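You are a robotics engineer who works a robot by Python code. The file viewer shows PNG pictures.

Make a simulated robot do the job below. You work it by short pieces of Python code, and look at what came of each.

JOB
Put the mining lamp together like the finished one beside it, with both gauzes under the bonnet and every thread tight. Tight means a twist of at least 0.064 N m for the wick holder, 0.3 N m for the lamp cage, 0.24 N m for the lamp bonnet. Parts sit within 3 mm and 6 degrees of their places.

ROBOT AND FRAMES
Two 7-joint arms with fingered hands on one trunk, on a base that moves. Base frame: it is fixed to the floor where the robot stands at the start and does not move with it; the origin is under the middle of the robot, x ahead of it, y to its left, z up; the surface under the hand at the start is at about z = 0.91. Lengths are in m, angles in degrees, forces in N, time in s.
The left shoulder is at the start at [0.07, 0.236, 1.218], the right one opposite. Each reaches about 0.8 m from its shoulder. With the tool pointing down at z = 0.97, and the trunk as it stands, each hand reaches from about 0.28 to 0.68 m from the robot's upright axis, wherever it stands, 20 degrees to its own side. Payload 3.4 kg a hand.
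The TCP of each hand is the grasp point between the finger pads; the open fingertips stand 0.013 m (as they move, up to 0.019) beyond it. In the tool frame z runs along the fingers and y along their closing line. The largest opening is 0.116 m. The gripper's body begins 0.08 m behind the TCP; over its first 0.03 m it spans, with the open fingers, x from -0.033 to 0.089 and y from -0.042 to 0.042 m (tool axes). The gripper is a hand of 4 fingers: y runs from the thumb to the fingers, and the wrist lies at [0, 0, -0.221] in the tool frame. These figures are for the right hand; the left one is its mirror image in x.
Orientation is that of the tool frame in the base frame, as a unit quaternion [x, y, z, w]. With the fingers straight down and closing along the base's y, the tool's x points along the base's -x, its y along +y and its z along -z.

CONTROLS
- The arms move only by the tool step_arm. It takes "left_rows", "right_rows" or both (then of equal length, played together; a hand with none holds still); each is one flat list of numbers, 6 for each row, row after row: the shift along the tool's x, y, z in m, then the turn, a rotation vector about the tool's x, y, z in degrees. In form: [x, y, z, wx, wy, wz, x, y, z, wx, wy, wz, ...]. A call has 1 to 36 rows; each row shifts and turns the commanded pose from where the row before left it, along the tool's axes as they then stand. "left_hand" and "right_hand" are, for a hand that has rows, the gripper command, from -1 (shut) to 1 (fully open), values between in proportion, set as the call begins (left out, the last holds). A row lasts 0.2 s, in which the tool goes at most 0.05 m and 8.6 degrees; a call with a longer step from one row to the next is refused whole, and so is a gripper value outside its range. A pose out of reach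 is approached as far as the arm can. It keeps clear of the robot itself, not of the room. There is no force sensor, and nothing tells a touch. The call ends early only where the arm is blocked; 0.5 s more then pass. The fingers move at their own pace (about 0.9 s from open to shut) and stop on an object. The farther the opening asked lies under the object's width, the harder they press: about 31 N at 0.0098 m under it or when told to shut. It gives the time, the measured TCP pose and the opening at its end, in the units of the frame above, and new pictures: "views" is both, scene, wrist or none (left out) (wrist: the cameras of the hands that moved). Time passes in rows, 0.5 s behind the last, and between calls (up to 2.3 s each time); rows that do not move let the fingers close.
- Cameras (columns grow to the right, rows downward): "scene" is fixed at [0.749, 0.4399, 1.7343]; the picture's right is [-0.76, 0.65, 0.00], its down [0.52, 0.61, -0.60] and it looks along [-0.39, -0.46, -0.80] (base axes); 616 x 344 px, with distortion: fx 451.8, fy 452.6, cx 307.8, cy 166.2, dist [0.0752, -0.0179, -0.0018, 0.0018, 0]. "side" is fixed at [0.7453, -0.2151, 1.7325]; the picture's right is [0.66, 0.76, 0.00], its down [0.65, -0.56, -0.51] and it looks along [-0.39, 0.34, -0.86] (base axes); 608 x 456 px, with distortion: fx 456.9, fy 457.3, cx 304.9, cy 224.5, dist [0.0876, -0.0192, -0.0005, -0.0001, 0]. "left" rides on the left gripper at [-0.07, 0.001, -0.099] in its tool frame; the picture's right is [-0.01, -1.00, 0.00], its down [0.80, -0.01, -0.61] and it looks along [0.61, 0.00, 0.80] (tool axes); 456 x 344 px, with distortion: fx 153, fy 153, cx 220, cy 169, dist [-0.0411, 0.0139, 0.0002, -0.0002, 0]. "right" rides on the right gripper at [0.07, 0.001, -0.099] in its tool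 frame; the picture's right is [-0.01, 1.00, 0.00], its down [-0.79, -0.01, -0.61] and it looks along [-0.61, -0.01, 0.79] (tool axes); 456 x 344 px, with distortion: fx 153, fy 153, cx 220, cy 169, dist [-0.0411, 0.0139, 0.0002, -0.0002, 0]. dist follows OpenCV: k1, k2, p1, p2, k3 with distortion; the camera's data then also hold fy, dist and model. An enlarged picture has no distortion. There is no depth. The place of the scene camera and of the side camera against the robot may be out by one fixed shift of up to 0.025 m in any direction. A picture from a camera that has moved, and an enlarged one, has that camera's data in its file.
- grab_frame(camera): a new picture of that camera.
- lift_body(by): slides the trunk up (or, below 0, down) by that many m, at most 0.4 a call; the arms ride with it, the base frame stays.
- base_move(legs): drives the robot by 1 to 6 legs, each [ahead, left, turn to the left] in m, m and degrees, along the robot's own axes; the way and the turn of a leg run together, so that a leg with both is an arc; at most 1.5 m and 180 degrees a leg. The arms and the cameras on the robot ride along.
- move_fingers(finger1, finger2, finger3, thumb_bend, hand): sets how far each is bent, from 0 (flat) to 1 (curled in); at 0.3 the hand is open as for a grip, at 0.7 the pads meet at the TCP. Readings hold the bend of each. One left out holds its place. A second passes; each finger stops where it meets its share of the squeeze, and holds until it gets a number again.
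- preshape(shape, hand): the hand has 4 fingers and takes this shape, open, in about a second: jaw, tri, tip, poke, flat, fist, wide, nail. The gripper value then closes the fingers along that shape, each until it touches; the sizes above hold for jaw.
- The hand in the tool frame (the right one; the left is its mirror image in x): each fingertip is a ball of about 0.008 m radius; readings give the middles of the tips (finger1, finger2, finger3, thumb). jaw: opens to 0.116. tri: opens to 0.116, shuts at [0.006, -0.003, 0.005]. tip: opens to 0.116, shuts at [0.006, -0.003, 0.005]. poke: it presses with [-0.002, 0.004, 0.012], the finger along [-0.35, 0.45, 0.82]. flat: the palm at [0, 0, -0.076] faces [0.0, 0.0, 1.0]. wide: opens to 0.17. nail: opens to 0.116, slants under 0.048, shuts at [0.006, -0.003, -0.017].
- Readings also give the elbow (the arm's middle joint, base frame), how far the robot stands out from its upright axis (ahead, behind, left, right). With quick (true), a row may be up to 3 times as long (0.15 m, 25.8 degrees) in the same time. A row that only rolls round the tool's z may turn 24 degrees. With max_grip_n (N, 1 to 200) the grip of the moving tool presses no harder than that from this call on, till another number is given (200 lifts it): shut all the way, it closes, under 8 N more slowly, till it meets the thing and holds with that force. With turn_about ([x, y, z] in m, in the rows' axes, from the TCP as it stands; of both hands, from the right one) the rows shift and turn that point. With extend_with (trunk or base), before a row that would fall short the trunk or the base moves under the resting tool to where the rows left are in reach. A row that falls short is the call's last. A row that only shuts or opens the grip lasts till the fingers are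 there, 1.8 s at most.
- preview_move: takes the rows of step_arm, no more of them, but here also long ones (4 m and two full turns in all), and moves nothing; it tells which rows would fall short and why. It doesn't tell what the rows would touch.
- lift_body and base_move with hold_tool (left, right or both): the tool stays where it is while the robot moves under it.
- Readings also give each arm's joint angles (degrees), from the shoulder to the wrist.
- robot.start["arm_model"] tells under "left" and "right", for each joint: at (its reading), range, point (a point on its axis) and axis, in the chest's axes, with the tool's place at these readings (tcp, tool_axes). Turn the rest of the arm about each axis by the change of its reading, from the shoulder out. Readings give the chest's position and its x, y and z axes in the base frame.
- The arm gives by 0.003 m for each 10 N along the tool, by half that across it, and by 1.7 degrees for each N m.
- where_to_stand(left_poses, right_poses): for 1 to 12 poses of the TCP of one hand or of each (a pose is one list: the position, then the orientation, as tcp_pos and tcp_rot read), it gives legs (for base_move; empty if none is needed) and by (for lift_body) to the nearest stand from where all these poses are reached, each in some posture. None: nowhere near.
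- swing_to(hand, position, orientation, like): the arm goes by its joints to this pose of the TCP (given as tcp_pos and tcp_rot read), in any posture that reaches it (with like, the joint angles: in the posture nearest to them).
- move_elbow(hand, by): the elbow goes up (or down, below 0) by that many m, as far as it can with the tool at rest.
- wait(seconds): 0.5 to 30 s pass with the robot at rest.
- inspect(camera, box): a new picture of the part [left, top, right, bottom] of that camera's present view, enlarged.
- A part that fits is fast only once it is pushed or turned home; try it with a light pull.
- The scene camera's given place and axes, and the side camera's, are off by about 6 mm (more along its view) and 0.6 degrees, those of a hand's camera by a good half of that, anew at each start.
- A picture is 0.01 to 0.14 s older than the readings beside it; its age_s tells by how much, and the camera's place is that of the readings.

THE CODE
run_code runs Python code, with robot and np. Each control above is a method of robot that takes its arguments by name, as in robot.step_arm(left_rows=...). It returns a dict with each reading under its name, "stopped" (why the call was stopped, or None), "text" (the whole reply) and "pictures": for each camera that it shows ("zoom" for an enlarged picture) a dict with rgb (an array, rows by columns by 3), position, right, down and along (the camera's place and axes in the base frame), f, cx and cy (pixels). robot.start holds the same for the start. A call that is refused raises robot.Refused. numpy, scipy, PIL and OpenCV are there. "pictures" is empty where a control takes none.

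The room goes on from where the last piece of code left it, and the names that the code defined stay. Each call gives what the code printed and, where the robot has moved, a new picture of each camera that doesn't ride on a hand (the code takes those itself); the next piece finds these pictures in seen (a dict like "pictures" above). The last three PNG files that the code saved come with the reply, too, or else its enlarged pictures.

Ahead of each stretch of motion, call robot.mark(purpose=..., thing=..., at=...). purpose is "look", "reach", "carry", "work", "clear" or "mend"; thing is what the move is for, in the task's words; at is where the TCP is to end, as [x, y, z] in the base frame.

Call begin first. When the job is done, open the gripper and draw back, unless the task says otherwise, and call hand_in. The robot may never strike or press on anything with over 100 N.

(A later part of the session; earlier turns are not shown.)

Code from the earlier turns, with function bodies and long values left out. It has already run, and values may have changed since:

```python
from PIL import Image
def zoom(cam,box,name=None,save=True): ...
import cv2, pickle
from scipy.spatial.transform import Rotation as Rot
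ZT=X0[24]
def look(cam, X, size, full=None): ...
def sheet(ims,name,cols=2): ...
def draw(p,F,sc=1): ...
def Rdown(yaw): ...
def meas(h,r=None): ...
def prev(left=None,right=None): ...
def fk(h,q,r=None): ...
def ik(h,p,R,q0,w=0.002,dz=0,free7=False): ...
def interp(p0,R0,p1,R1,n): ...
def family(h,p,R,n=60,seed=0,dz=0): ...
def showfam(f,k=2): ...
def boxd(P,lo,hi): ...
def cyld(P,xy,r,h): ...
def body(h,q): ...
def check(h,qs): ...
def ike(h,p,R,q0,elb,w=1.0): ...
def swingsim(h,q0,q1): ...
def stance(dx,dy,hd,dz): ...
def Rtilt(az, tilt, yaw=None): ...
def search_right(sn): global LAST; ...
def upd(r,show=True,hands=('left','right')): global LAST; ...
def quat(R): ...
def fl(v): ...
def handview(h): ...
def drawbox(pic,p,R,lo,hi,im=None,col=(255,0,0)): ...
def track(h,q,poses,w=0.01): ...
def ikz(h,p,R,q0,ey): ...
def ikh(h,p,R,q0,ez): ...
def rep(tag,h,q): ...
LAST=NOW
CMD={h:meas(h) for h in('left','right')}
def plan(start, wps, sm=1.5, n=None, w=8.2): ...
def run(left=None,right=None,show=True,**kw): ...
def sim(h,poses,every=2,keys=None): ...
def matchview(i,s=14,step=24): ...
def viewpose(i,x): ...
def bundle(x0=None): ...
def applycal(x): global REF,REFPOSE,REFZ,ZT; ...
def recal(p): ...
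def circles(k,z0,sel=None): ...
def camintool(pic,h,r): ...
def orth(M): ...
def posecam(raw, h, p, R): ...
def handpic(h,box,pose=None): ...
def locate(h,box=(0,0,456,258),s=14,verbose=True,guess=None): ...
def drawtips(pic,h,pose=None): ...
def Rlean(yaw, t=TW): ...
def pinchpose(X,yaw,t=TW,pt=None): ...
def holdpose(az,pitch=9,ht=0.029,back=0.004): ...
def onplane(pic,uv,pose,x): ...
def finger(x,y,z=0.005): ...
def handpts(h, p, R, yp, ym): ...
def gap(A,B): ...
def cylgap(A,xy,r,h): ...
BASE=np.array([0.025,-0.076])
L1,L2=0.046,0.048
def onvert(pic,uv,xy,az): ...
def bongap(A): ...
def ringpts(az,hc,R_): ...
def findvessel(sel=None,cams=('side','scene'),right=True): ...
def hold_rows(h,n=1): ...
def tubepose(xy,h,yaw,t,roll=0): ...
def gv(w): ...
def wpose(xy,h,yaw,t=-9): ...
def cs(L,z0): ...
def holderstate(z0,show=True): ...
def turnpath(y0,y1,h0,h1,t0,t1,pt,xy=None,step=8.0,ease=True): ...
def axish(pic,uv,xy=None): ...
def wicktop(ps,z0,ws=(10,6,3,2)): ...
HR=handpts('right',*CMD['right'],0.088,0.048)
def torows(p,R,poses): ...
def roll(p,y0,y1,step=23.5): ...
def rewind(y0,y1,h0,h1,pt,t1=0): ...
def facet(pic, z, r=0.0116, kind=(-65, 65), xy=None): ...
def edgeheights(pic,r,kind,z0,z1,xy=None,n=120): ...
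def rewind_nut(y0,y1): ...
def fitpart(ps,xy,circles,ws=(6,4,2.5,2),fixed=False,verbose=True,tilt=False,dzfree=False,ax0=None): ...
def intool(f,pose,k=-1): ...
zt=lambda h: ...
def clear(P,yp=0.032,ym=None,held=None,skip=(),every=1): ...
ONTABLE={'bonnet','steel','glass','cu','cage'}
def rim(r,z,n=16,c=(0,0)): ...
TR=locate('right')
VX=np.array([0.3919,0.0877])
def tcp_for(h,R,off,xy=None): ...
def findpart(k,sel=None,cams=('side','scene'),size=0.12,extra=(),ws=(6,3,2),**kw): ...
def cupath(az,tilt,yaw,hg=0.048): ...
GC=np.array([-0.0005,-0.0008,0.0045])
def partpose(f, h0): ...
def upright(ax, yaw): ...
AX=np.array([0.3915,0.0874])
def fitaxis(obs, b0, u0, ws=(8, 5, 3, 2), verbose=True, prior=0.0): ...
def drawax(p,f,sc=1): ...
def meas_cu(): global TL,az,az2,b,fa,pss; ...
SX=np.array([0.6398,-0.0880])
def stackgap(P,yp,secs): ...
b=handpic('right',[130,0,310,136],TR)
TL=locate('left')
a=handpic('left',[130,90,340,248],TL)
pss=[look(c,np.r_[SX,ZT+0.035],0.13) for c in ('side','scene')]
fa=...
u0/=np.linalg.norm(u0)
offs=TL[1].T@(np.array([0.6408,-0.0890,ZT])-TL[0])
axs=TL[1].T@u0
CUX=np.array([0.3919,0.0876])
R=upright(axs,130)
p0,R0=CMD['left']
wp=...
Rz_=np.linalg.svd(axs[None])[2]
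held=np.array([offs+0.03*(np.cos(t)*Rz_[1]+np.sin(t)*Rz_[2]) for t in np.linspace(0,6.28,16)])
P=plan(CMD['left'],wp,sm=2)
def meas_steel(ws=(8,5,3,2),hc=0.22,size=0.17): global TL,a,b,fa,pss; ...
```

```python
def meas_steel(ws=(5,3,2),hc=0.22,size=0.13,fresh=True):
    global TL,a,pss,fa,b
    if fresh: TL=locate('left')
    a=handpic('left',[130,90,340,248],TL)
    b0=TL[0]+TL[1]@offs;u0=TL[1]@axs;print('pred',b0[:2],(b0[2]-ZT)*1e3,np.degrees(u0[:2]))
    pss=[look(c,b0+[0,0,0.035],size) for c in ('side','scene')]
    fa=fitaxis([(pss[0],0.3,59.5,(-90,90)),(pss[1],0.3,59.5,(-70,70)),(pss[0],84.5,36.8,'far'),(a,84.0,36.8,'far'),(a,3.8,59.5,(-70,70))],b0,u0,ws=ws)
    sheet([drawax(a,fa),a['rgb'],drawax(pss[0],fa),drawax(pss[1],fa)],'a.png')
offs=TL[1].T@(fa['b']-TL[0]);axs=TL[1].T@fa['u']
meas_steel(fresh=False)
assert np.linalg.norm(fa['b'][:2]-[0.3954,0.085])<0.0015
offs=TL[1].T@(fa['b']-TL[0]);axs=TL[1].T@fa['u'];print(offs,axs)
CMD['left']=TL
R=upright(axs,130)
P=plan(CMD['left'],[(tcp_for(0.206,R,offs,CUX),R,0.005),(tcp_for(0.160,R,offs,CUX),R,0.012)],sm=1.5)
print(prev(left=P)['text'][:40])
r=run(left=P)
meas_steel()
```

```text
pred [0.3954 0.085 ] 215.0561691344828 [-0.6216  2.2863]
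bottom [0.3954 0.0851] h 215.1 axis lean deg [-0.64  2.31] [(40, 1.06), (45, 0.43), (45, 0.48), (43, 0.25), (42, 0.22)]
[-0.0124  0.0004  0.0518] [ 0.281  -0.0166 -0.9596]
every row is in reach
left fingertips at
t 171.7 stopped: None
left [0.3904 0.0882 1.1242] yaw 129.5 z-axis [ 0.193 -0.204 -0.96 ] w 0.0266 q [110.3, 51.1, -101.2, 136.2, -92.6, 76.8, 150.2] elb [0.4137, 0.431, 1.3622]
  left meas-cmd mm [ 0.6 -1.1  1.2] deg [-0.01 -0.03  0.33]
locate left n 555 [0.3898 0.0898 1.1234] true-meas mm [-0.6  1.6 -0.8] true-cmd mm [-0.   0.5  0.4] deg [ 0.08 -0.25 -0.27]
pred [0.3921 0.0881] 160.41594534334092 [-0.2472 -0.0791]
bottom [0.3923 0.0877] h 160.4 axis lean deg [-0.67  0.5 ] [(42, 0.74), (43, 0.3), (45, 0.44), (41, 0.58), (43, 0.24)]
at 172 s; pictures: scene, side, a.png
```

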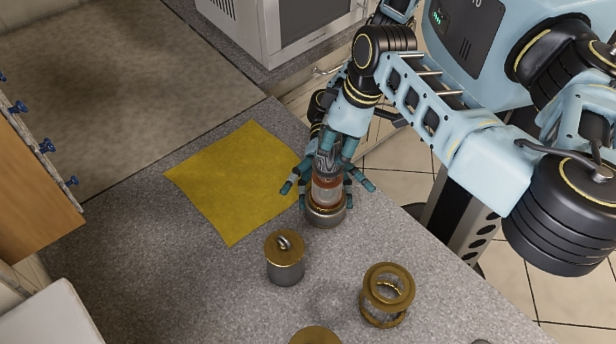

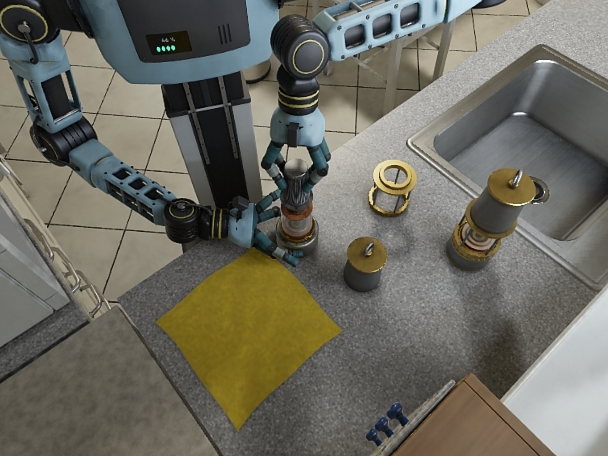

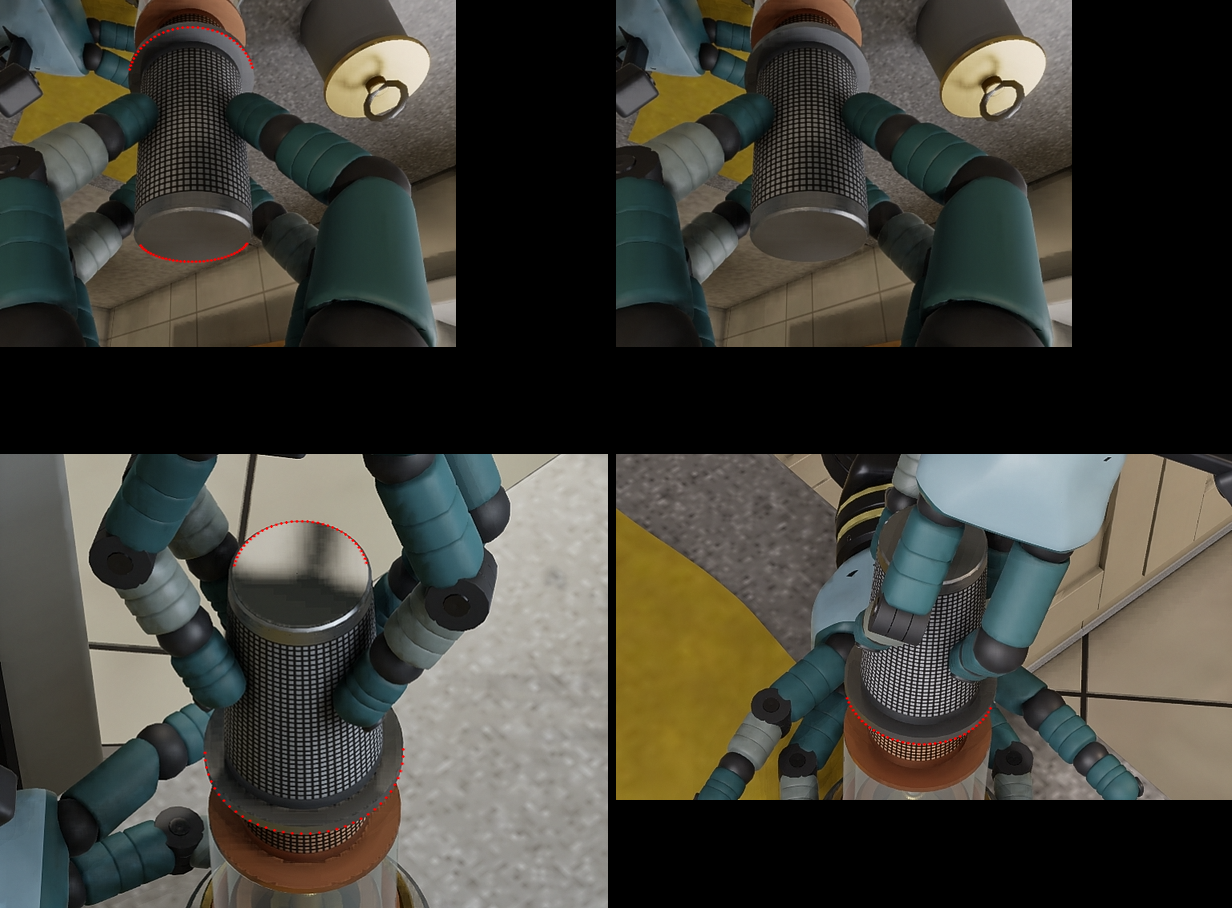

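```python
offs=TL[1].T@(fa['b']-TL[0]);axs=TL[1].T@fa['u']
CMD['left']=TL
R=upright(axs,130)
P=plan(CMD['left'],[(tcp_for(0.137,R,offs,CUX-[0.0002,0]),R,0.009),(tcp_for(0.1308,R,offs,CUX-[0.0002,0]),R,0.003)],sm=1.5)
r=run(left=P)
meas_steel()
b=handpic('right',[130,0,310,136],TR)
Image.fromarray(cv2.resize(b['rgb'],None,fx=2,fy=2,interpolation=cv2.INTER_CUBIC)).save('b.png')
```

```text
t 173.3 stopped: None
left [0.3904 0.0873 1.0938] yaw 130.1 z-axis [ 0.183 -0.194 -0.964] w 0.0266 q [106.8, 50.0, -103.9, 135.8, -97.3, 74.9, 151.9] elb [0.4181, 0.4237, 1.3473]
  left meas-cmd mm [ 0.6 -1.9 -0. ] deg [-0.11 -0.16 -0.25]
locate left n 466 [0.389  0.0883 1.0947] true-meas mm [-1.4  1.   0.9] true-cmd mm [-0.8 -0.9  0.8] deg [0.16 0.17 0.23]
pred [0.3908 0.0869] 131.63924714286267 [ 0.17   -0.1585]
bottom [0.3911 0.0868] h 131.8 axis lean deg [-0.28  0.2 ] [(38, 0.49), (38, 0.23), (43, 0.56), (45, 0.48), (38, 0.44)]
at 173 s; pictures: scene, side, a.png, b.png
```

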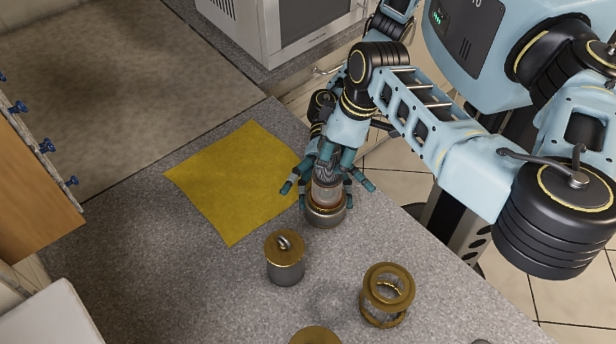

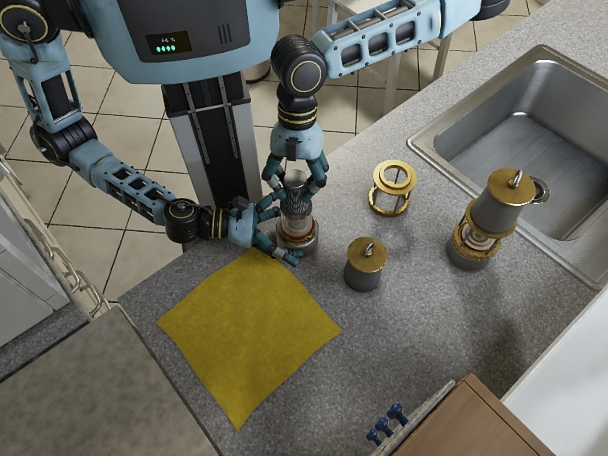

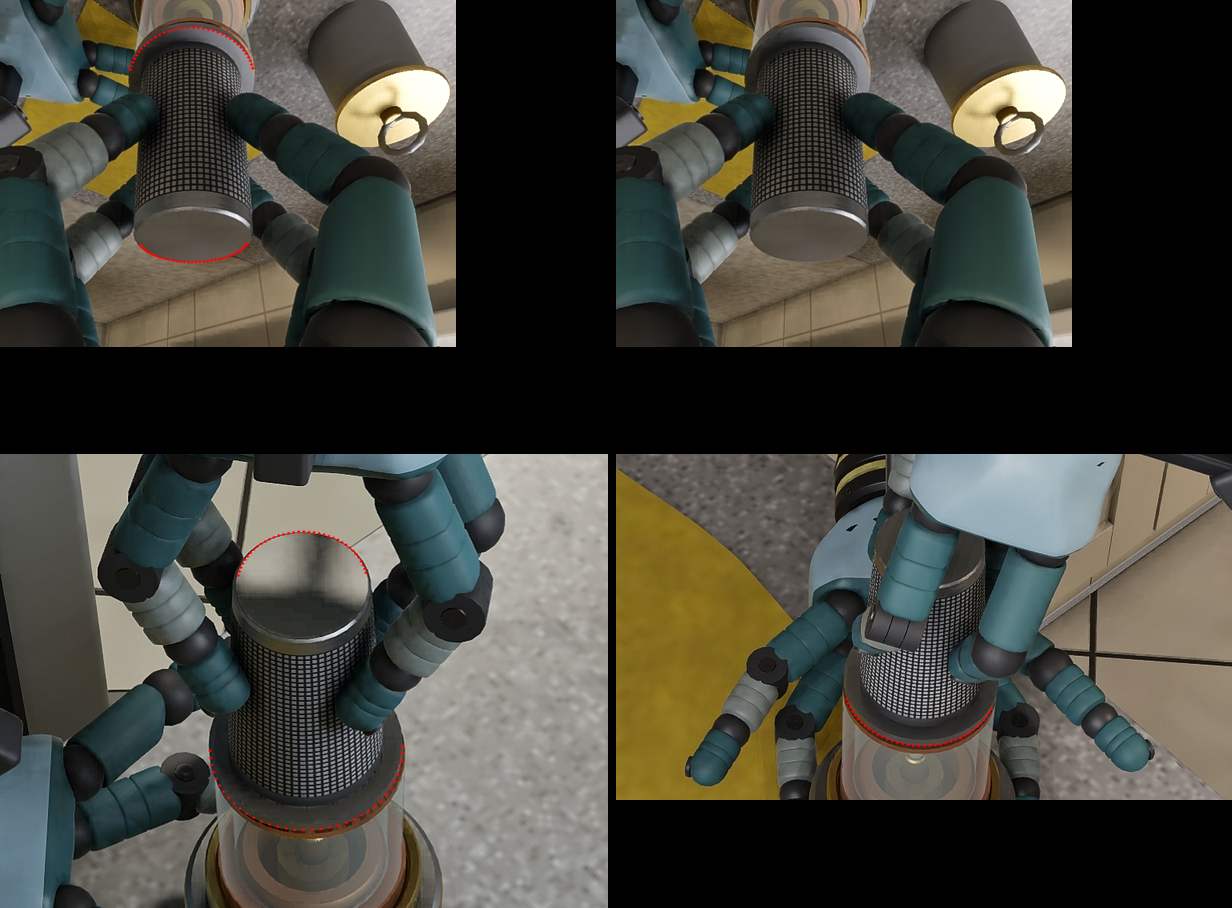

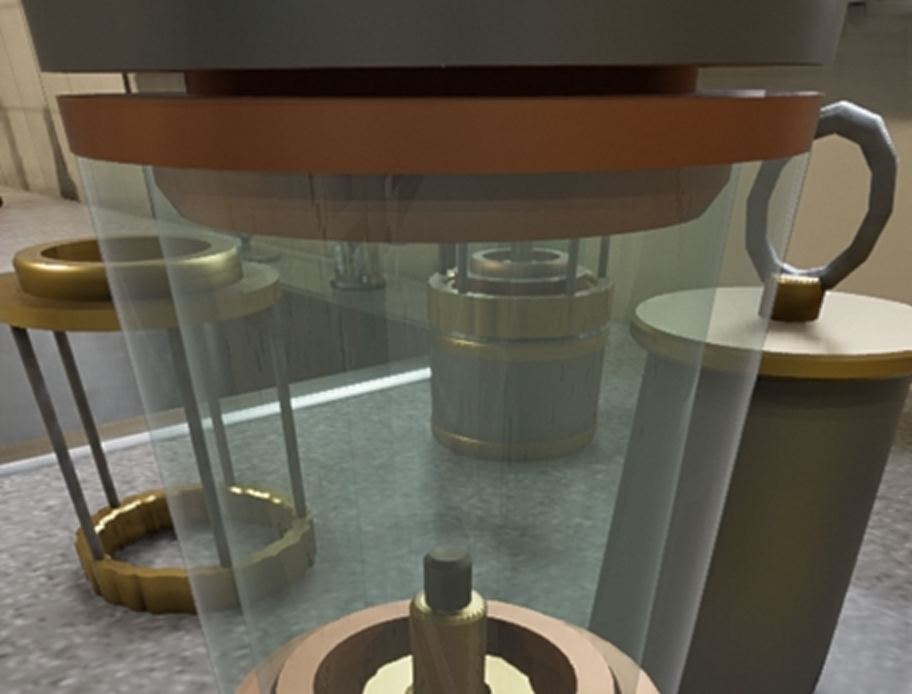

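```python
p0,R0=CMD['left']
offs=TL[1].T@(fa['b']-TL[0]);axs=TL[1].T@fa['u']
r=run(left=[(p0+np.array([0.0005,0.0006,-0.0008]),R0),(p0+np.array([0.0007,0.0008,-0.0017]),R0)])
meas_steel()
b=handpic('right',[130,0,310,136],TR)
Image.fromarray(cv2.resize(b['rgb'],None,fx=2,fy=2,interpolation=cv2.INTER_CUBIC)).save('b.png')
```

```text
t 174.2 stopped: None
left [0.3906 0.0884 1.0925] yaw 130.2 z-axis [ 0.182 -0.193 -0.964] w 0.0265 q [109.0, 50.1, -105.5, 135.8, -96.1, 73.9, 151.6] elb [0.4165, 0.4259, 1.353]
  left meas-cmd mm [ 0.1 -1.6  0.4] deg [-0.15 -0.26 -0.35]
locate left n 464 [0.3896 0.0892 1.0929] true-meas mm [-1.   0.8  0.4] true-cmd mm [-0.9 -0.8  0.8] deg [0.11 0.22 0.22]
pred [0.3916 0.0877] 130.05105341101043 [-0.2289  0.2473]
bottom [0.3915 0.0877] h 130.4 axis lean deg [0.02 0.28] [(38, 0.81), (29, 0.23), (43, 0.45), (43, 0.41), (40, 0.44)]
at 174 s; pictures: scene, side, a.png, b.png
```

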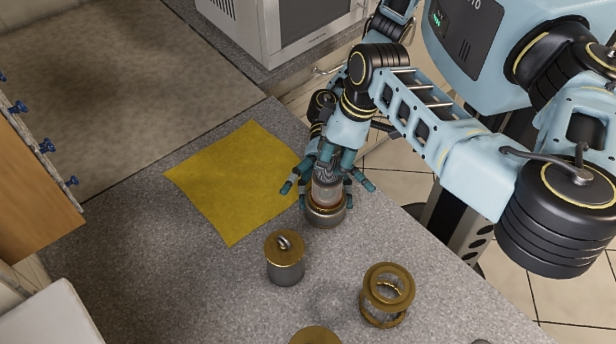

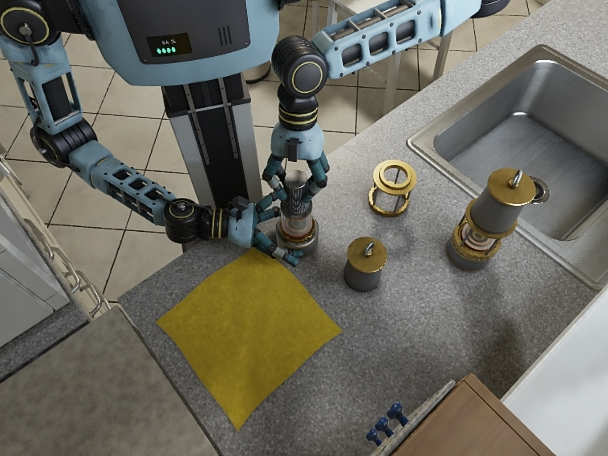

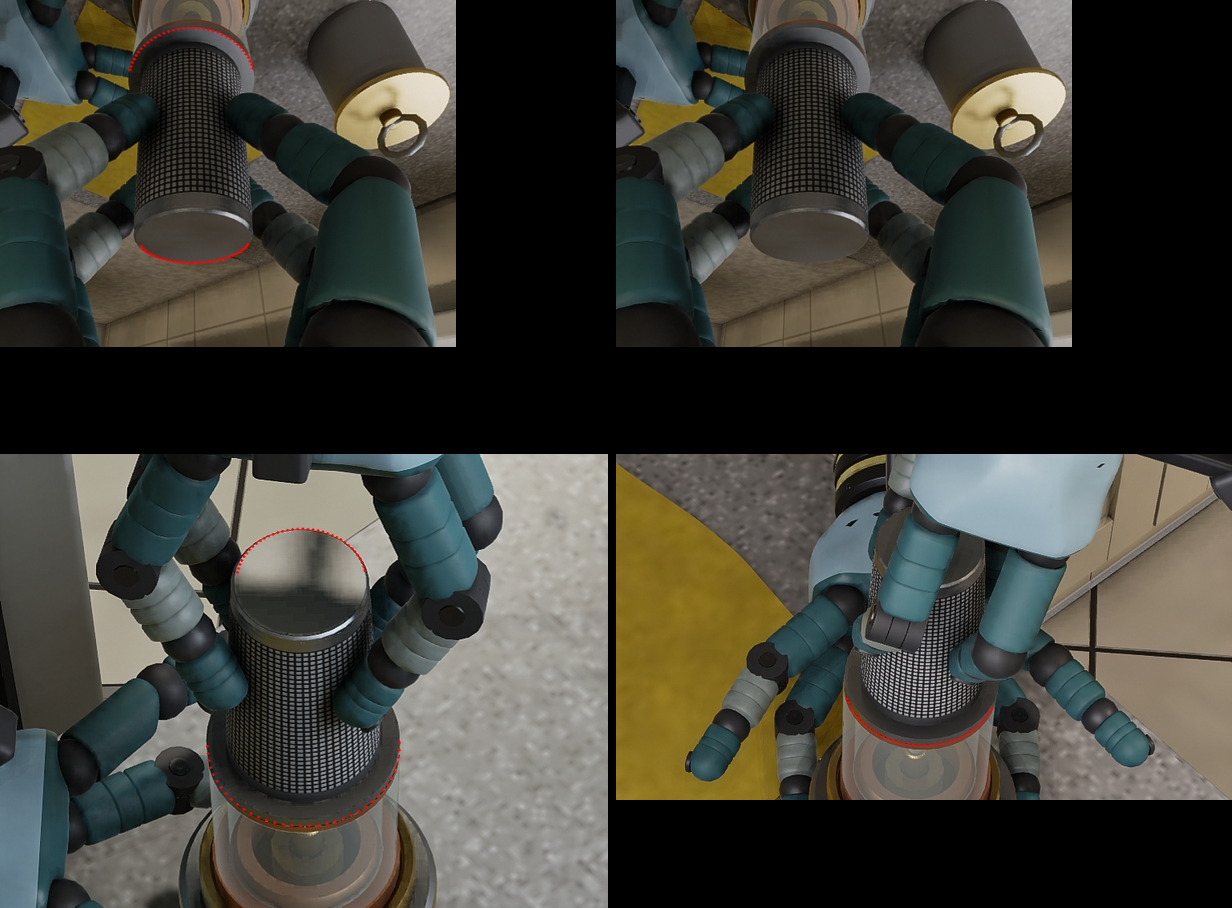

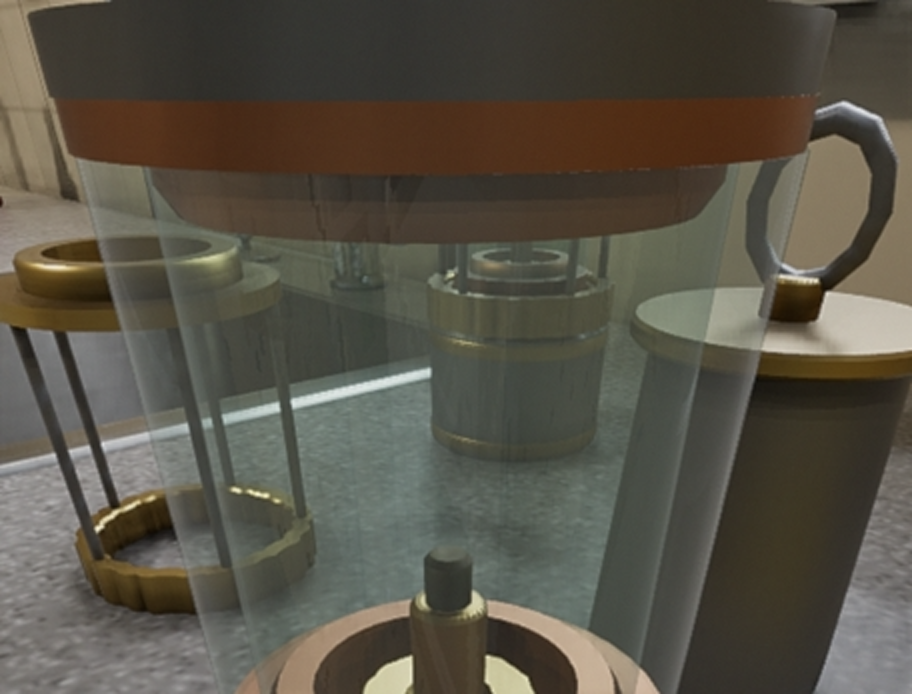

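```python
print(BASE,L1,L2)
for dz in (0,1,2,3,5):
    # tips' middles dz mm above the plate's middle; cage home
    ztip=ZT+0.1378+dz/1e3
    p=np.r_[AX,ztip+0.0045]
    A=handpts('left',p,Rdown(0),0.046,0.046)
    d=cyld(A[0],AX,0.0184,0.215)-A[1];i=d.argmin()
    print(dz,'gap mm',round(d.min()*1e3,1),(Rdown(0).T@(A[0][i]-p)).round(4),'palm gap',round((p[2]+0.076-ZT-0.215)*1e3,1))
print(np.array(finger(0.019,0.046)[0]).round(4))
ps,f=findpart('cage',size=0.15)
KX=f['xy']
sheet([draw(p,f) for p in ps]+[p['rgb'] for p in ps],'a.png')
c=zoom('right',[0,150,456,344]);Image.fromarray(c['rgb']).save('b.png')
```

```text
[ 0.025 -0.076] 0.046 0.048
0 gap mm 1.4 [ 0.019  0.025 -0.076] palm gap 3.3
1 gap mm 1.7 [ 0.019  0.025 -0.076] palm gap 4.3
2 gap mm 2.0 [ 0.019  0.025 -0.076] palm gap 5.3
3 gap mm 2.4 [ 0.019  0.025 -0.076] palm gap 6.3
5 gap mm 3.4 [ 0.019  0.025 -0.076] palm gap 8.3
[[ 0.019   0.025  -0.076 ]
 [ 0.019   0.0312 -0.0692]
 [ 0.019   0.0374 -0.0624]
 [ 0.019   0.0436 -0.0556]
 [ 0.019   0.0498 -0.0488]
 [ 0.019   0.0559 -0.042 ]
 [ 0.019   0.0543 -0.0341]
 [ 0.019   0.0526 -0.0263]
 [ 0.019   0.051  -0.0185]
 [ 0.019   0.0493 -0.0107]
 [ 0.019   0.0477 -0.0028]
 [ 0.019   0.046   0.005 ]]
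xy [0.446 0.304] tilt [0. 0.] dz 0.0000 med px 0.50 n 556 inl 0.81
at 174 s; pictures: a.png, b.png
```

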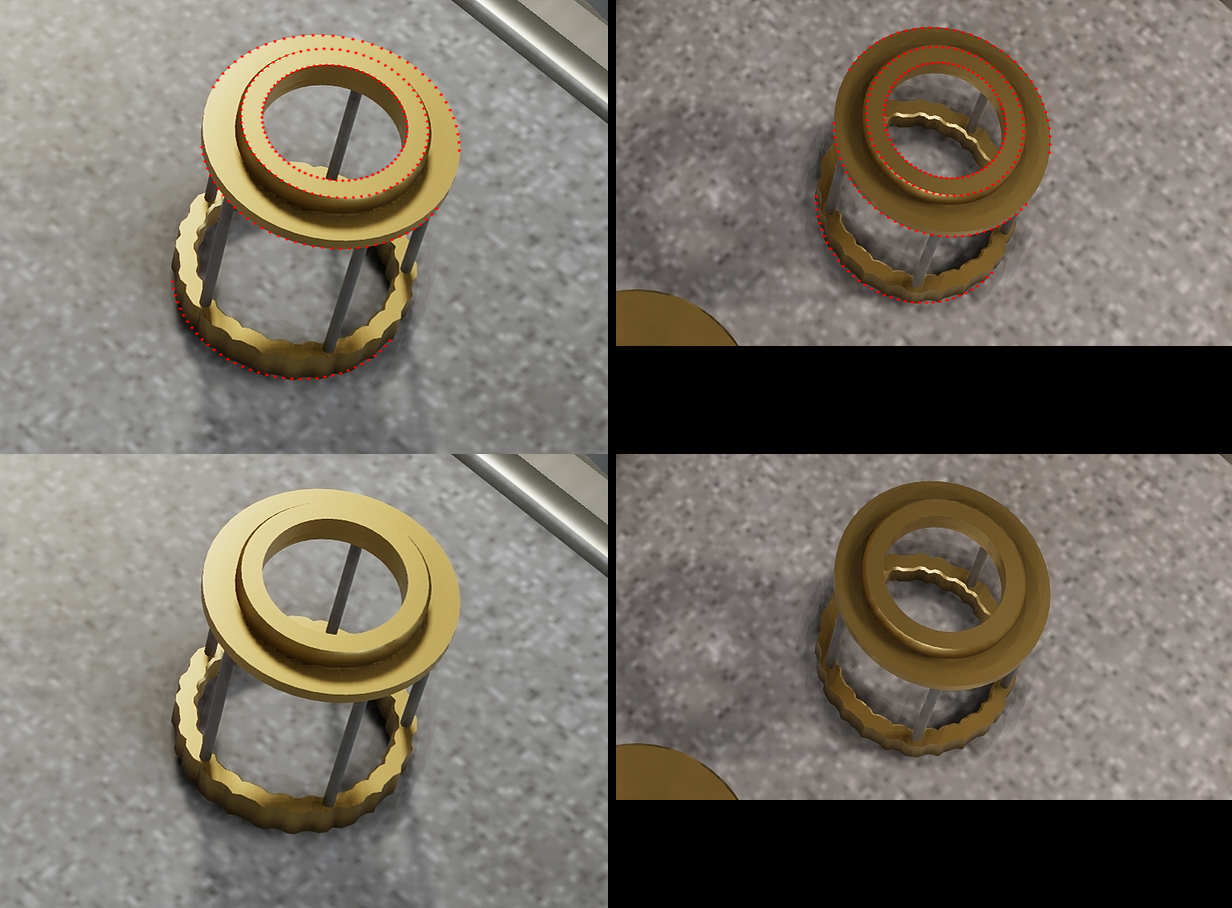

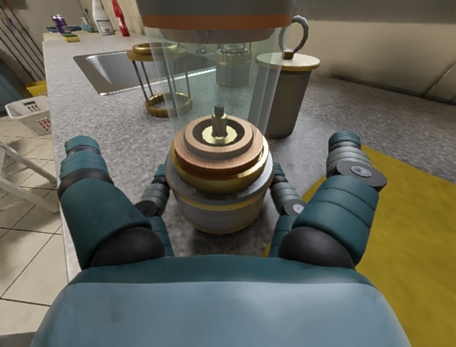

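```python
KX=np.array([0.4460,0.3040]);STACK=[0.215]
CMD['left']=(TL[0]*0.5+CMD['left'][0]*0.5,Rot.from_matrix([TL[1],CMD['left'][1]]).mean().as_matrix())
p0,R0=CMD['left']
Rg=Rdown(148);pg=np.r_[KX,ZT+0.0845]-Rg@GC
pre=pg+[0,0,0.035]
wp=[(p0+[-0.003,0.004,0.064],R0,0.022),((0.408,0.18,ZT+0.24),Rtilt(-48,7,138),0.035),((0.44,0.285,ZT+0.165),Rdown(147),0.035),(pre,Rg,0.022)]
P=plan(CMD['left'],wp,sm=2)
P2=plan(P[-1],[(pg,Rg,0.012)],sm=1.5)
print(stackgap(P,0.054,[(0.031,0.135),(0.0235,0.16),(0.021,0.215)]))
clear(P+P2,0.054,skip=('ves',))
print(prev(left=P+P2)['text'])
qs=sim('left',P+P2,3)
```

```text
[26, 26, 27, 28, 22, 17, 20, 41, 67, 89, 108, 117, 122, 123]
0 [0.39  0.09  1.098] {'HR': 40}
1 [0.389 0.091 1.112] {'HR': 51}
2 [0.388 0.092 1.133] {}
3 [0.389 0.1   1.149] {}
4 [0.394 0.122 1.154] {}
5 [0.402 0.154 1.152] {}
6 [0.41  0.184 1.143] {}
7 [0.418 0.211 1.127] {}
8 [0.426 0.238 1.108] {}
9 [0.434 0.264 1.09 ] {}
10 [0.44  0.284 1.071] {'cage': 52}
11 [0.443 0.295 1.052] {'cage': 33}
12 [0.445 0.301 1.038] {'cage': 21}
13 [0.446 0.303 1.034] {'cage': 18}
14 [0.446 0.303 1.031] {'cage': 15}
15 [0.446 0.303 1.021] {'cage': 8}
16 [0.446 0.303 1.011] {'cage': 4}
17 [0.446 0.303 1.002] {'cage': 4}
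18 [0.446 0.303 0.999] {'cage': 4}
every row is in reach
left fingertips at the last pose, as now bent (base frame): [[0.419, 0.295, 0.994], [0.451, 0.274, 0.994], [0.473, 0.309, 0.994], [0.44, 0.328, 0.994]]
0 [ 109.   50. -105.  136.  -96.   74.  151.] elb [0.413 0.428 1.353] {'bonnet': 0.055}
3 [ 115.   53. -100.  135.  -85.   79.  147.] elb [0.402 0.441 1.37 ] {}
6 [ 115.   69. -101.  136.  -80.   87.  139.] elb [0.368 0.507 1.343] {}
9 [ 111.   84. -108.  135.  -87.   89.  130.] elb [0.323 0.553 1.306] {'cage': 0.067}
12 [ 105.   90. -113.  132.  -95.   84.  125.] elb [0.301 0.568 1.292] {'cage': 0.024}
15 [ 104.   90. -115.  132.  -97.   82.  125.] elb [0.302 0.567 1.29 ] {'cage': 0.015}
18 [ 101.   89. -117.  130. -100.   78.  125.] elb [0.306 0.565 1.289] {'cage': 0.013}
at 174 s; pictures: scene, side
```

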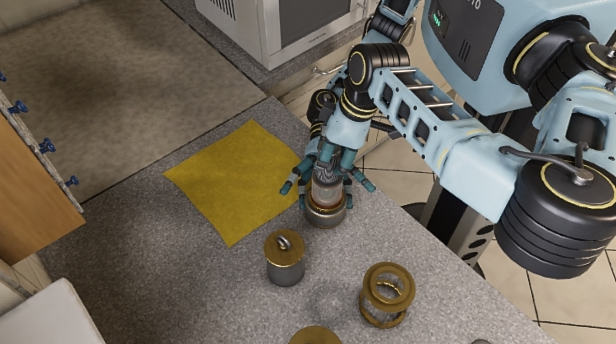

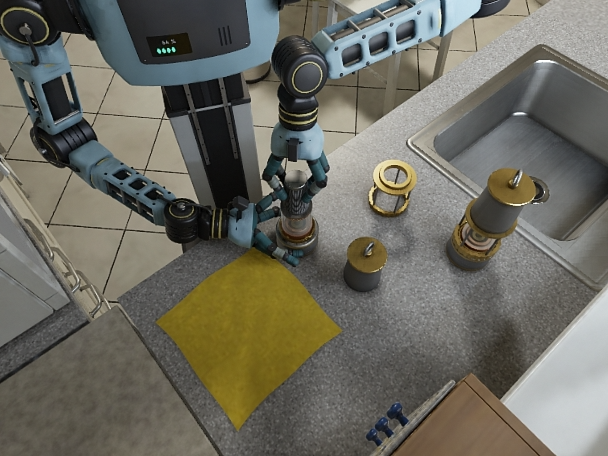

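```python
robot.mark(purpose='reach',thing='lamp cage',at=[float(v) for v in pg])
r=run(left=hold_rows('left',1)+P,left_hand=gv(0.092))
TL=locate('left')
a=handpic('left',[130,80,340,238],TL)
fk_=fitpart([a],KX,circles('cage',ZT,(0,1,2,3)),fixed=True,ws=(8,5,3,2))
pss=[look(c,np.r_[VX,ZT+0.16],0.13) for c in ('side','scene')]
fa=fitaxis([(pss[0],4.3,60.5,(-100,100)),(pss[1],4.3,60.5,(-100,100)),(pss[0],84.5,36.8,'far'),(pss[1],84.5,36.8,'far')],np.r_[AX,ZT+0.1305],np.array([0,0,1.]),ws=(5,3,2))
b=handpic('right',[130,0,310,136],TR)
sheet([draw(a,fk_),b['rgb'],drawax(pss[0],fa),drawax(pss[1],fa)],'a.png')
```

```text
t 178.7 stopped: None
left [0.4465 0.3037 1.032 ] yaw 148.1 z-axis [-0.007 -0.004 -1.   ] w 0.0933 q [99.6, 91.0, -109.1, 132.5, -96.3, 83.0, 124.7] elb [0.2992, 0.5668, 1.293]
  left meas-cmd mm [ 0.5  0.6 -1.7] deg [-0.42 -0.24 -0.09]
locate left n 627 [0.4447 0.303  1.0335] true-meas mm [-1.8 -0.7  1.5] true-cmd mm [-1.3 -0.  -0.2] deg [-0.16  0.29  0.02]
xy [0.4462 0.3038] tilt [0. 0.] dz 0.0000 med px 0.50 n 261 inl 0.89
bottom [0.3912 0.0876] h 130.8 axis lean deg [0.4  0.09] [(33, 0.36), (39, 0.19), (44, 0.29), (37, 0.43)]
at 179 s; pictures: scene, side, a.png
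```

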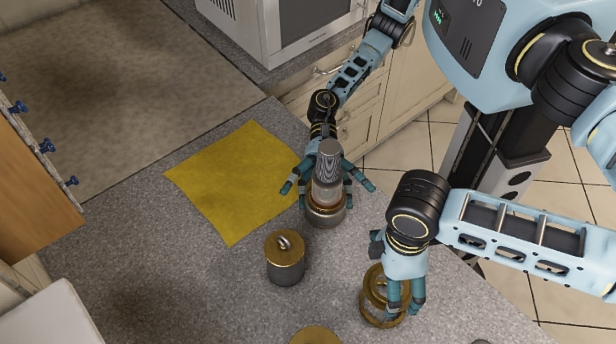

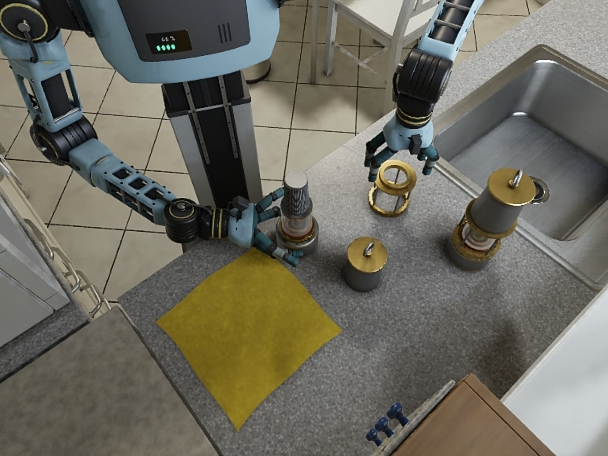

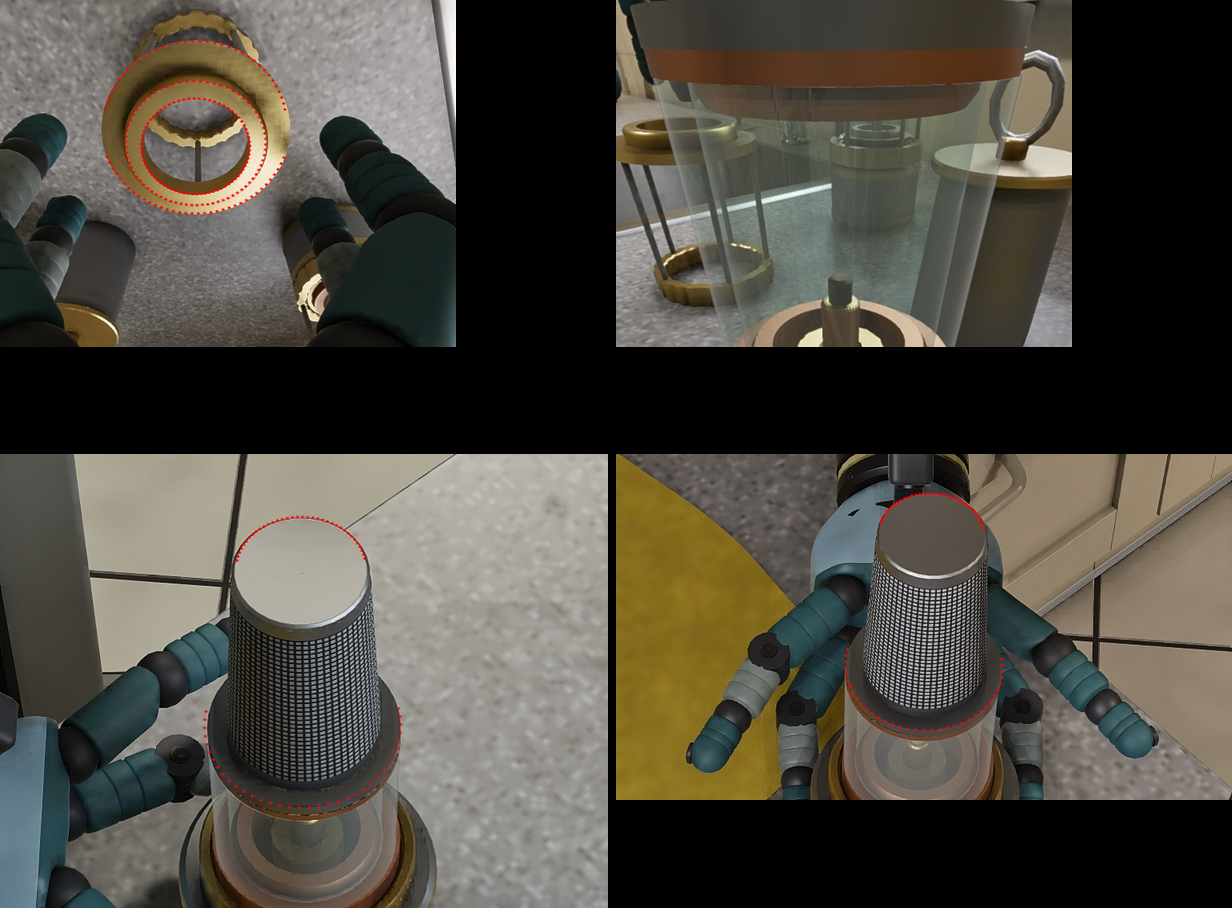

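```python
CMD['left']=TL
KX=np.array([0.4461,0.3039]);pg=np.r_[KX,ZT+0.0842]-Rg@GC
P=plan(CMD['left'],[(pg,Rg,0.012)],sm=1.5)
r=run(left=P,left_hand=gv(0.088))
TL=locate('left')
a=handpic('left',[110,80,340,253],TL)
fk_=fitpart([a],KX,circles('cage',ZT,(0,1,2,3)),fixed=True,ws=(8,5,3,2))
print('axis minus grip centre mm',(fk_['xy']-(TL[0]+TL[1]@GC)[:2])*1e3,'tips h',[round((TL[0]+TL[1]@np.array(t))[2]*1e3-ZT*1e3,1) for t in LAST['left_fingertips']])
sheet([draw(a,fk_),drawtips(a,'left',TL)],'a.png')
```

```text
t 180.1 stopped: None
left [0.4479 0.3009 0.9984] yaw 148.2 z-axis [-0.003  0.003 -1.   ] w 0.0873 q [95.1, 88.5, -111.9, 130.5, -101.1, 77.4, 126.1] elb [0.3085, 0.564, 1.2932]
  left meas-cmd mm [ 1.8 -2.1 -0. ] deg [ 0.05 -0.25 -0.2 ]
locate left n 488 [0.446  0.3018 0.9984] true-meas mm [-1.9  0.9  0. ] true-cmd mm [-0.1 -1.2 -0. ] deg [0.24 0.06 0.08]
xy [0.4464 0.3037] tilt [0. 0.] dz 0.0000 med px 0.54 n 245 inl 0.83
axis minus grip centre mm [0.3837 0.9352] tips h [np.float64(83.9), np.float64(83.1), np.float64(84.1), np.float64(84.2)]
at 180 s; pictures: scene, side, a.png
```

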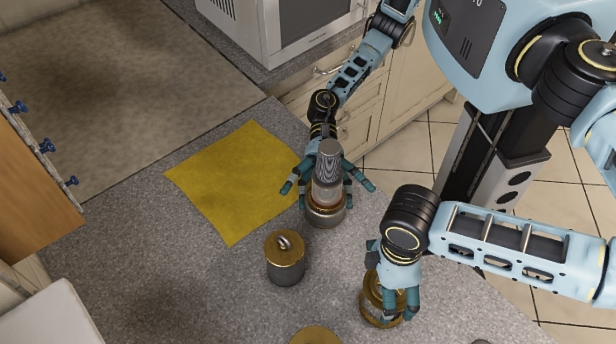

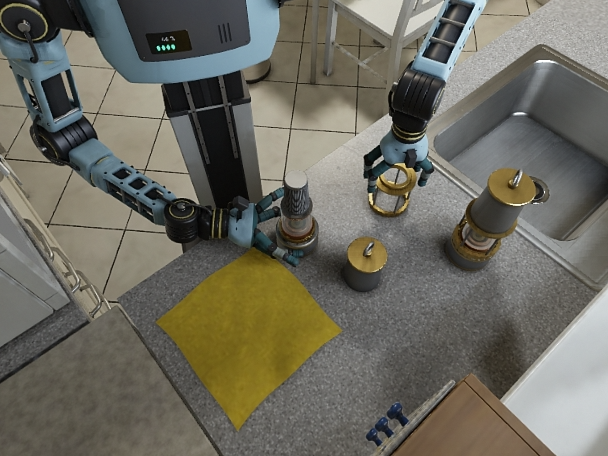

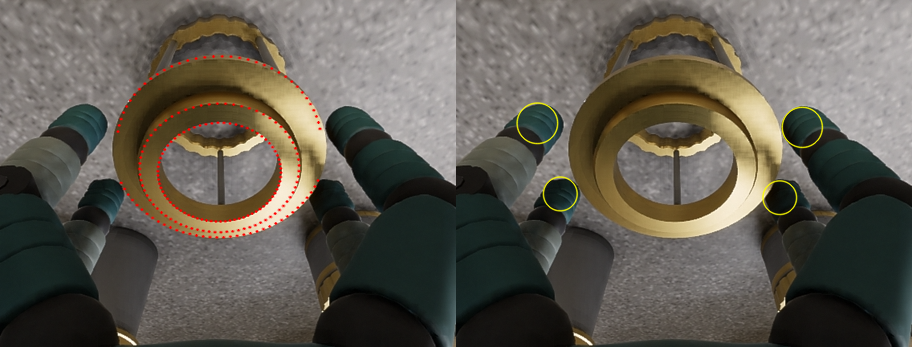

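```python
p0,R0=CMD['left'];p1=p0+[0.0002,0.0008,0.0006]
r=run(left=[(p1,R0)]*3,left_hand=gv(0.064),max_grip_n=18)
print(LAST['left_fingertips'],LAST['left_bend'])
TL=locate('left')
a=handpic('left',[110,80,340,253],TL)
def cageobs(a): return [(a,95.4,49.1,'all'),(a,95.4,63.3,'all'),(a,87.9,87.5,'far'),(a,82.8,87.1,(-60,60))]
pss=[look(c,np.r_[KX,ZT+0.045],0.15) for c in ('side','scene')]
fa=fitaxis(cageobs(a)+[(pss[0],0,87,(-70,70)),(pss[1],0,87,(-70,70))],np.r_[KX,ZT],np.array([0,0,1.]),ws=(5,3,2))
offk=TL[1].T@(fa['b']-TL[0]);axk=TL[1].T@fa['u'];print(offk,axk)
print('tips h',[round((TL[0]+TL[1]@np.array(t))[2]*1e3-ZT*1e3,1) for t in LAST['left_fingertips']])
sheet([drawax(a,fa),drawtips(a,'left',TL),drawax(pss[0],fa),drawax(pss[1],fa)],'a.png')
```

```text
t 182.0 stopped: None
left [0.4473 0.3025 0.9985] yaw 148.2 z-axis [-0.003  0.003 -1.   ] w 0.0713 q [95.1, 88.8, -111.8, 130.7, -101.1, 77.5, 125.9] elb [0.3068, 0.5634, 1.2929]
  left meas-cmd mm [ 1.  -1.3 -0.5] deg [ 0.05 -0.25 -0.2 ]
[[-0.0187, 0.0455, 0.0049], [0.0188, 0.0439, 0.0048], [0.0191, -0.0431, 0.005], [-0.0193, -0.0434, 0.0044]] [0.44, 0.45, 0.46, 0.47]
locate left n 493 [0.4467 0.3028 0.9982] true-meas mm [-0.6  0.3 -0.3] true-cmd mm [ 0.4 -0.9 -0.8] deg [0.22 0.01 0.06]
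bottom [0.4456 0.3036] h 2.1 axis lean deg [ 0.07 -0.07] [(88, 0.2), (81, 0.25), (42, 0.27), (38, 0.65), (38, 0.9), (38, 0.75)]
[-0.0011  0.0002  0.0864] [-0.0005 -0.0029 -1.    ]
tips h [np.float64(83.5), np.float64(83.5), np.float64(83.6), np.float64(84.3)]
at 182 s; pictures: scene, side, a.png
```

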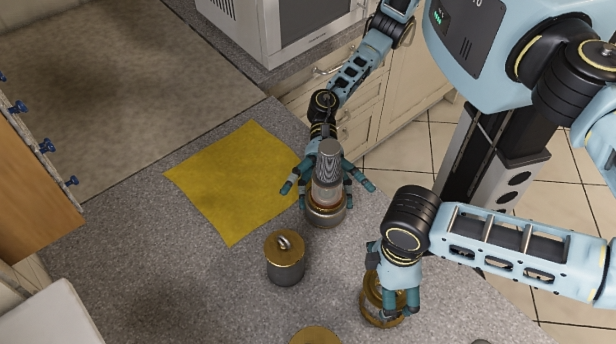

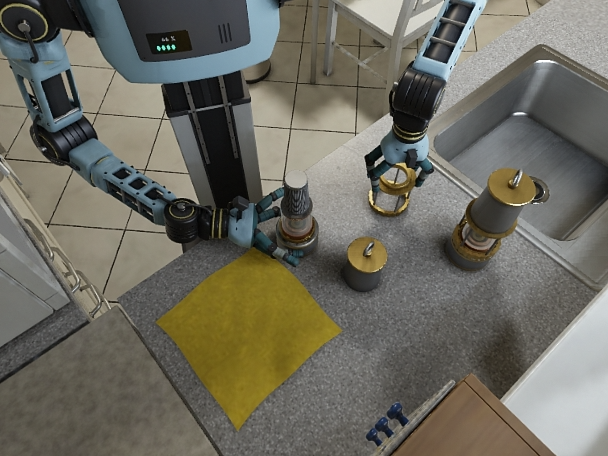

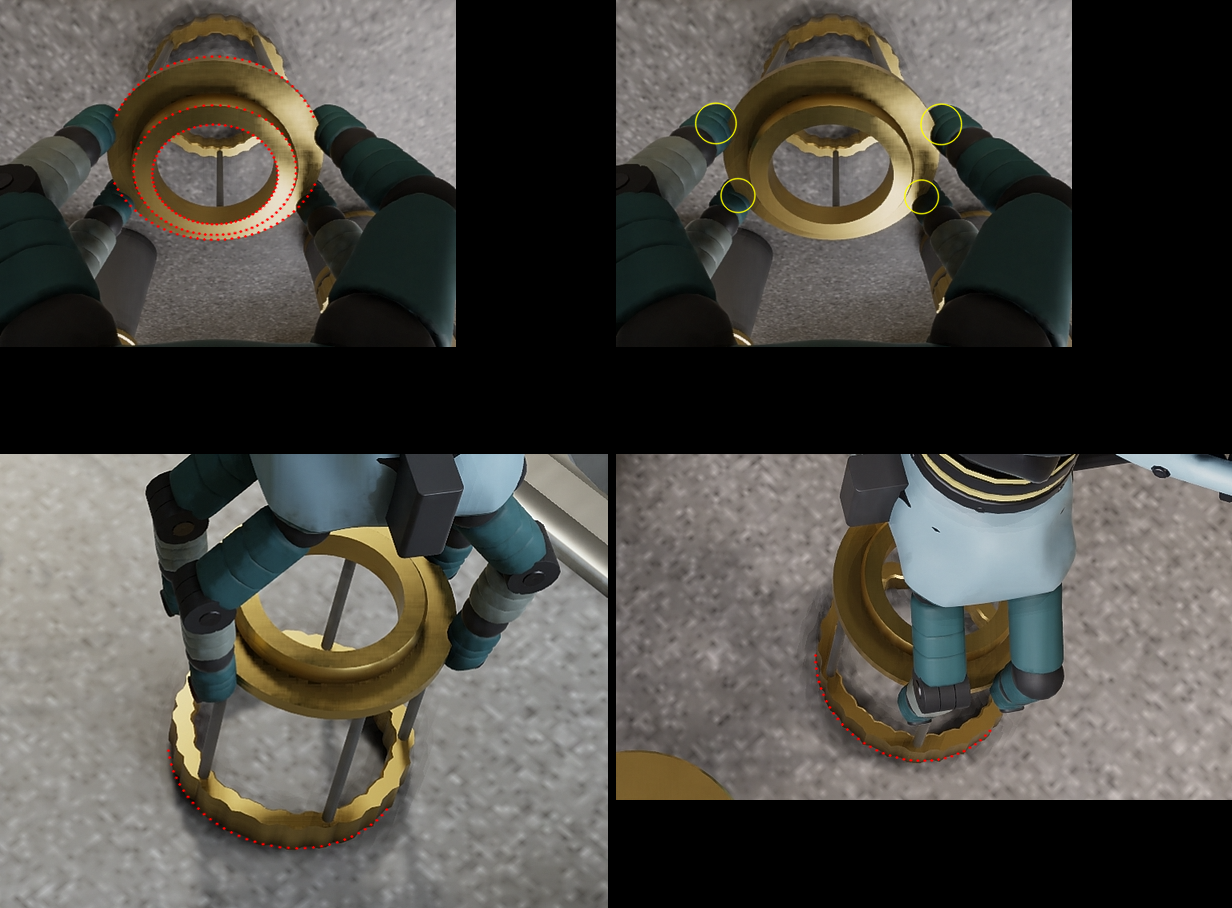

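```python
AX=np.array([0.3916,0.0876])
R=Rdown(148);p0,R0=CMD['left']
wp=[(p0+[0,0,0.025],R0,0.013),((0.44,0.27,ZT+0.22),R,0.038),((0.42,0.185,ZT+0.32),R,0.038),(tcp_for(0.240,R,offk,AX+[0.002,0.012]),R,0.03),(tcp_for(0.222,R,offk,AX),R,0.014),(tcp_for(0.146,R,offk,AX),R,0.02)]
P=plan(CMD['left'],wp,sm=2)
ONTABLE.discard('cage')
held=np.r_[rim(0.0435,0.0864),rim(0.036,0.0864,32)]
for i,(p,Rr) in enumerate(P):
    B=(p+held@Rr.T,np.zeros(len(held)))
    print(i,p.round(3),'bottom h %.0f'%((p[2]-0.0864-ZT)*1e3),'stack',round(min(cylgap(B,AX,r,h) for r,h in[(0.031,0.135),(0.0235,0.16),(0.021,0.215)])*1e3),'HR',round(gap(B,HR)*1e3),'bon',round(min(bongap(B))*1e3))
print(prev(left=P)['text'])
qs=sim('left',P,3)
```

```text
0 [0.446 0.304 1.002] bottom h 6 stack 149 HR 156 bon 112
1 [0.446 0.304 1.012] bottom h 16 stack 149 HR 153 bon 113
2 [0.446 0.301 1.031] bottom h 35 stack 146 HR 145 bon 111
3 [0.444 0.292 1.061] bottom h 65 stack 137 HR 134 bon 105
4 [0.442 0.281 1.096] bottom h 100 stack 125 HR 128 bon 94
5 [0.439 0.266 1.13 ] bottom h 134 stack 110 HR 129 bon 93
6 [0.434 0.245 1.16 ] bottom h 164 stack 93 HR 131 bon 100
7 [0.428 0.221 1.188] bottom h 192 stack 74 HR 140 bon 110
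8 [0.423 0.196 1.214] bottom h 218 stack 49 HR 156 bon 123
9 [0.416 0.17  1.229] bottom h 233 stack 28 HR 149 bon 133
10 [0.407 0.142 1.233] bottom h 237 stack 22 HR 129 bon 138
11 [0.399 0.115 1.234] bottom h 238 stack 23 HR 112 bon 145
12 [0.395 0.097 1.23 ] bottom h 234 stack 19 HR 98 bon 147
13 [0.393 0.09  1.218] bottom h 222 stack 14 HR 84 bon 141
14 [0.393 0.087 1.201] bottom h 205 stack 14 HR 69 bon 131
15 [0.393 0.087 1.181] bottom h 185 stack 14 HR 55 bon 117
16 [0.393 0.087 1.162] bottom h 165 stack 13 HR 45 bon 102
17 [0.393 0.087 1.147] bottom h 151 stack 11 HR 40 bon 92
18 [0.393 0.087 1.142] bottom h 146 stack 11 HR 39 bon 89
every row is in reach
left fingertips at the last pose, as now bent (base frame): [[0.354, 0.058, 1.136], [0.387, 0.039, 1.136], [0.433, 0.113, 1.137], [0.401, 0.134, 1.137]]
0 [  95.   89. -112.  130. -101.   78.  125.] elb [0.306 0.565 1.293] {'cage': 0.014}
3 [ 101.   89. -106.  133.  -93.   87.  127.] elb [0.308 0.564 1.3  ] {'cage': 0.041}
6 [111.  77. -96. 130. -77.  98. 137.] elb [0.347 0.532 1.33 ] {}
9 [117.  58. -91. 121. -66. 102. 148.] elb [0.389 0.465 1.378] {}
12 [117.  43. -91. 114. -65.  97. 156.] elb [0.41  0.397 1.4  ] {}
15 [112.  42. -95. 117. -70.  92. 158.] elb [0.418 0.39  1.384] {}
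18 [109.  42. -98. 119. -75.  88. 159.] elb [0.422 0.39  1.369] {}
at 182 s; pictures: scene, side
```

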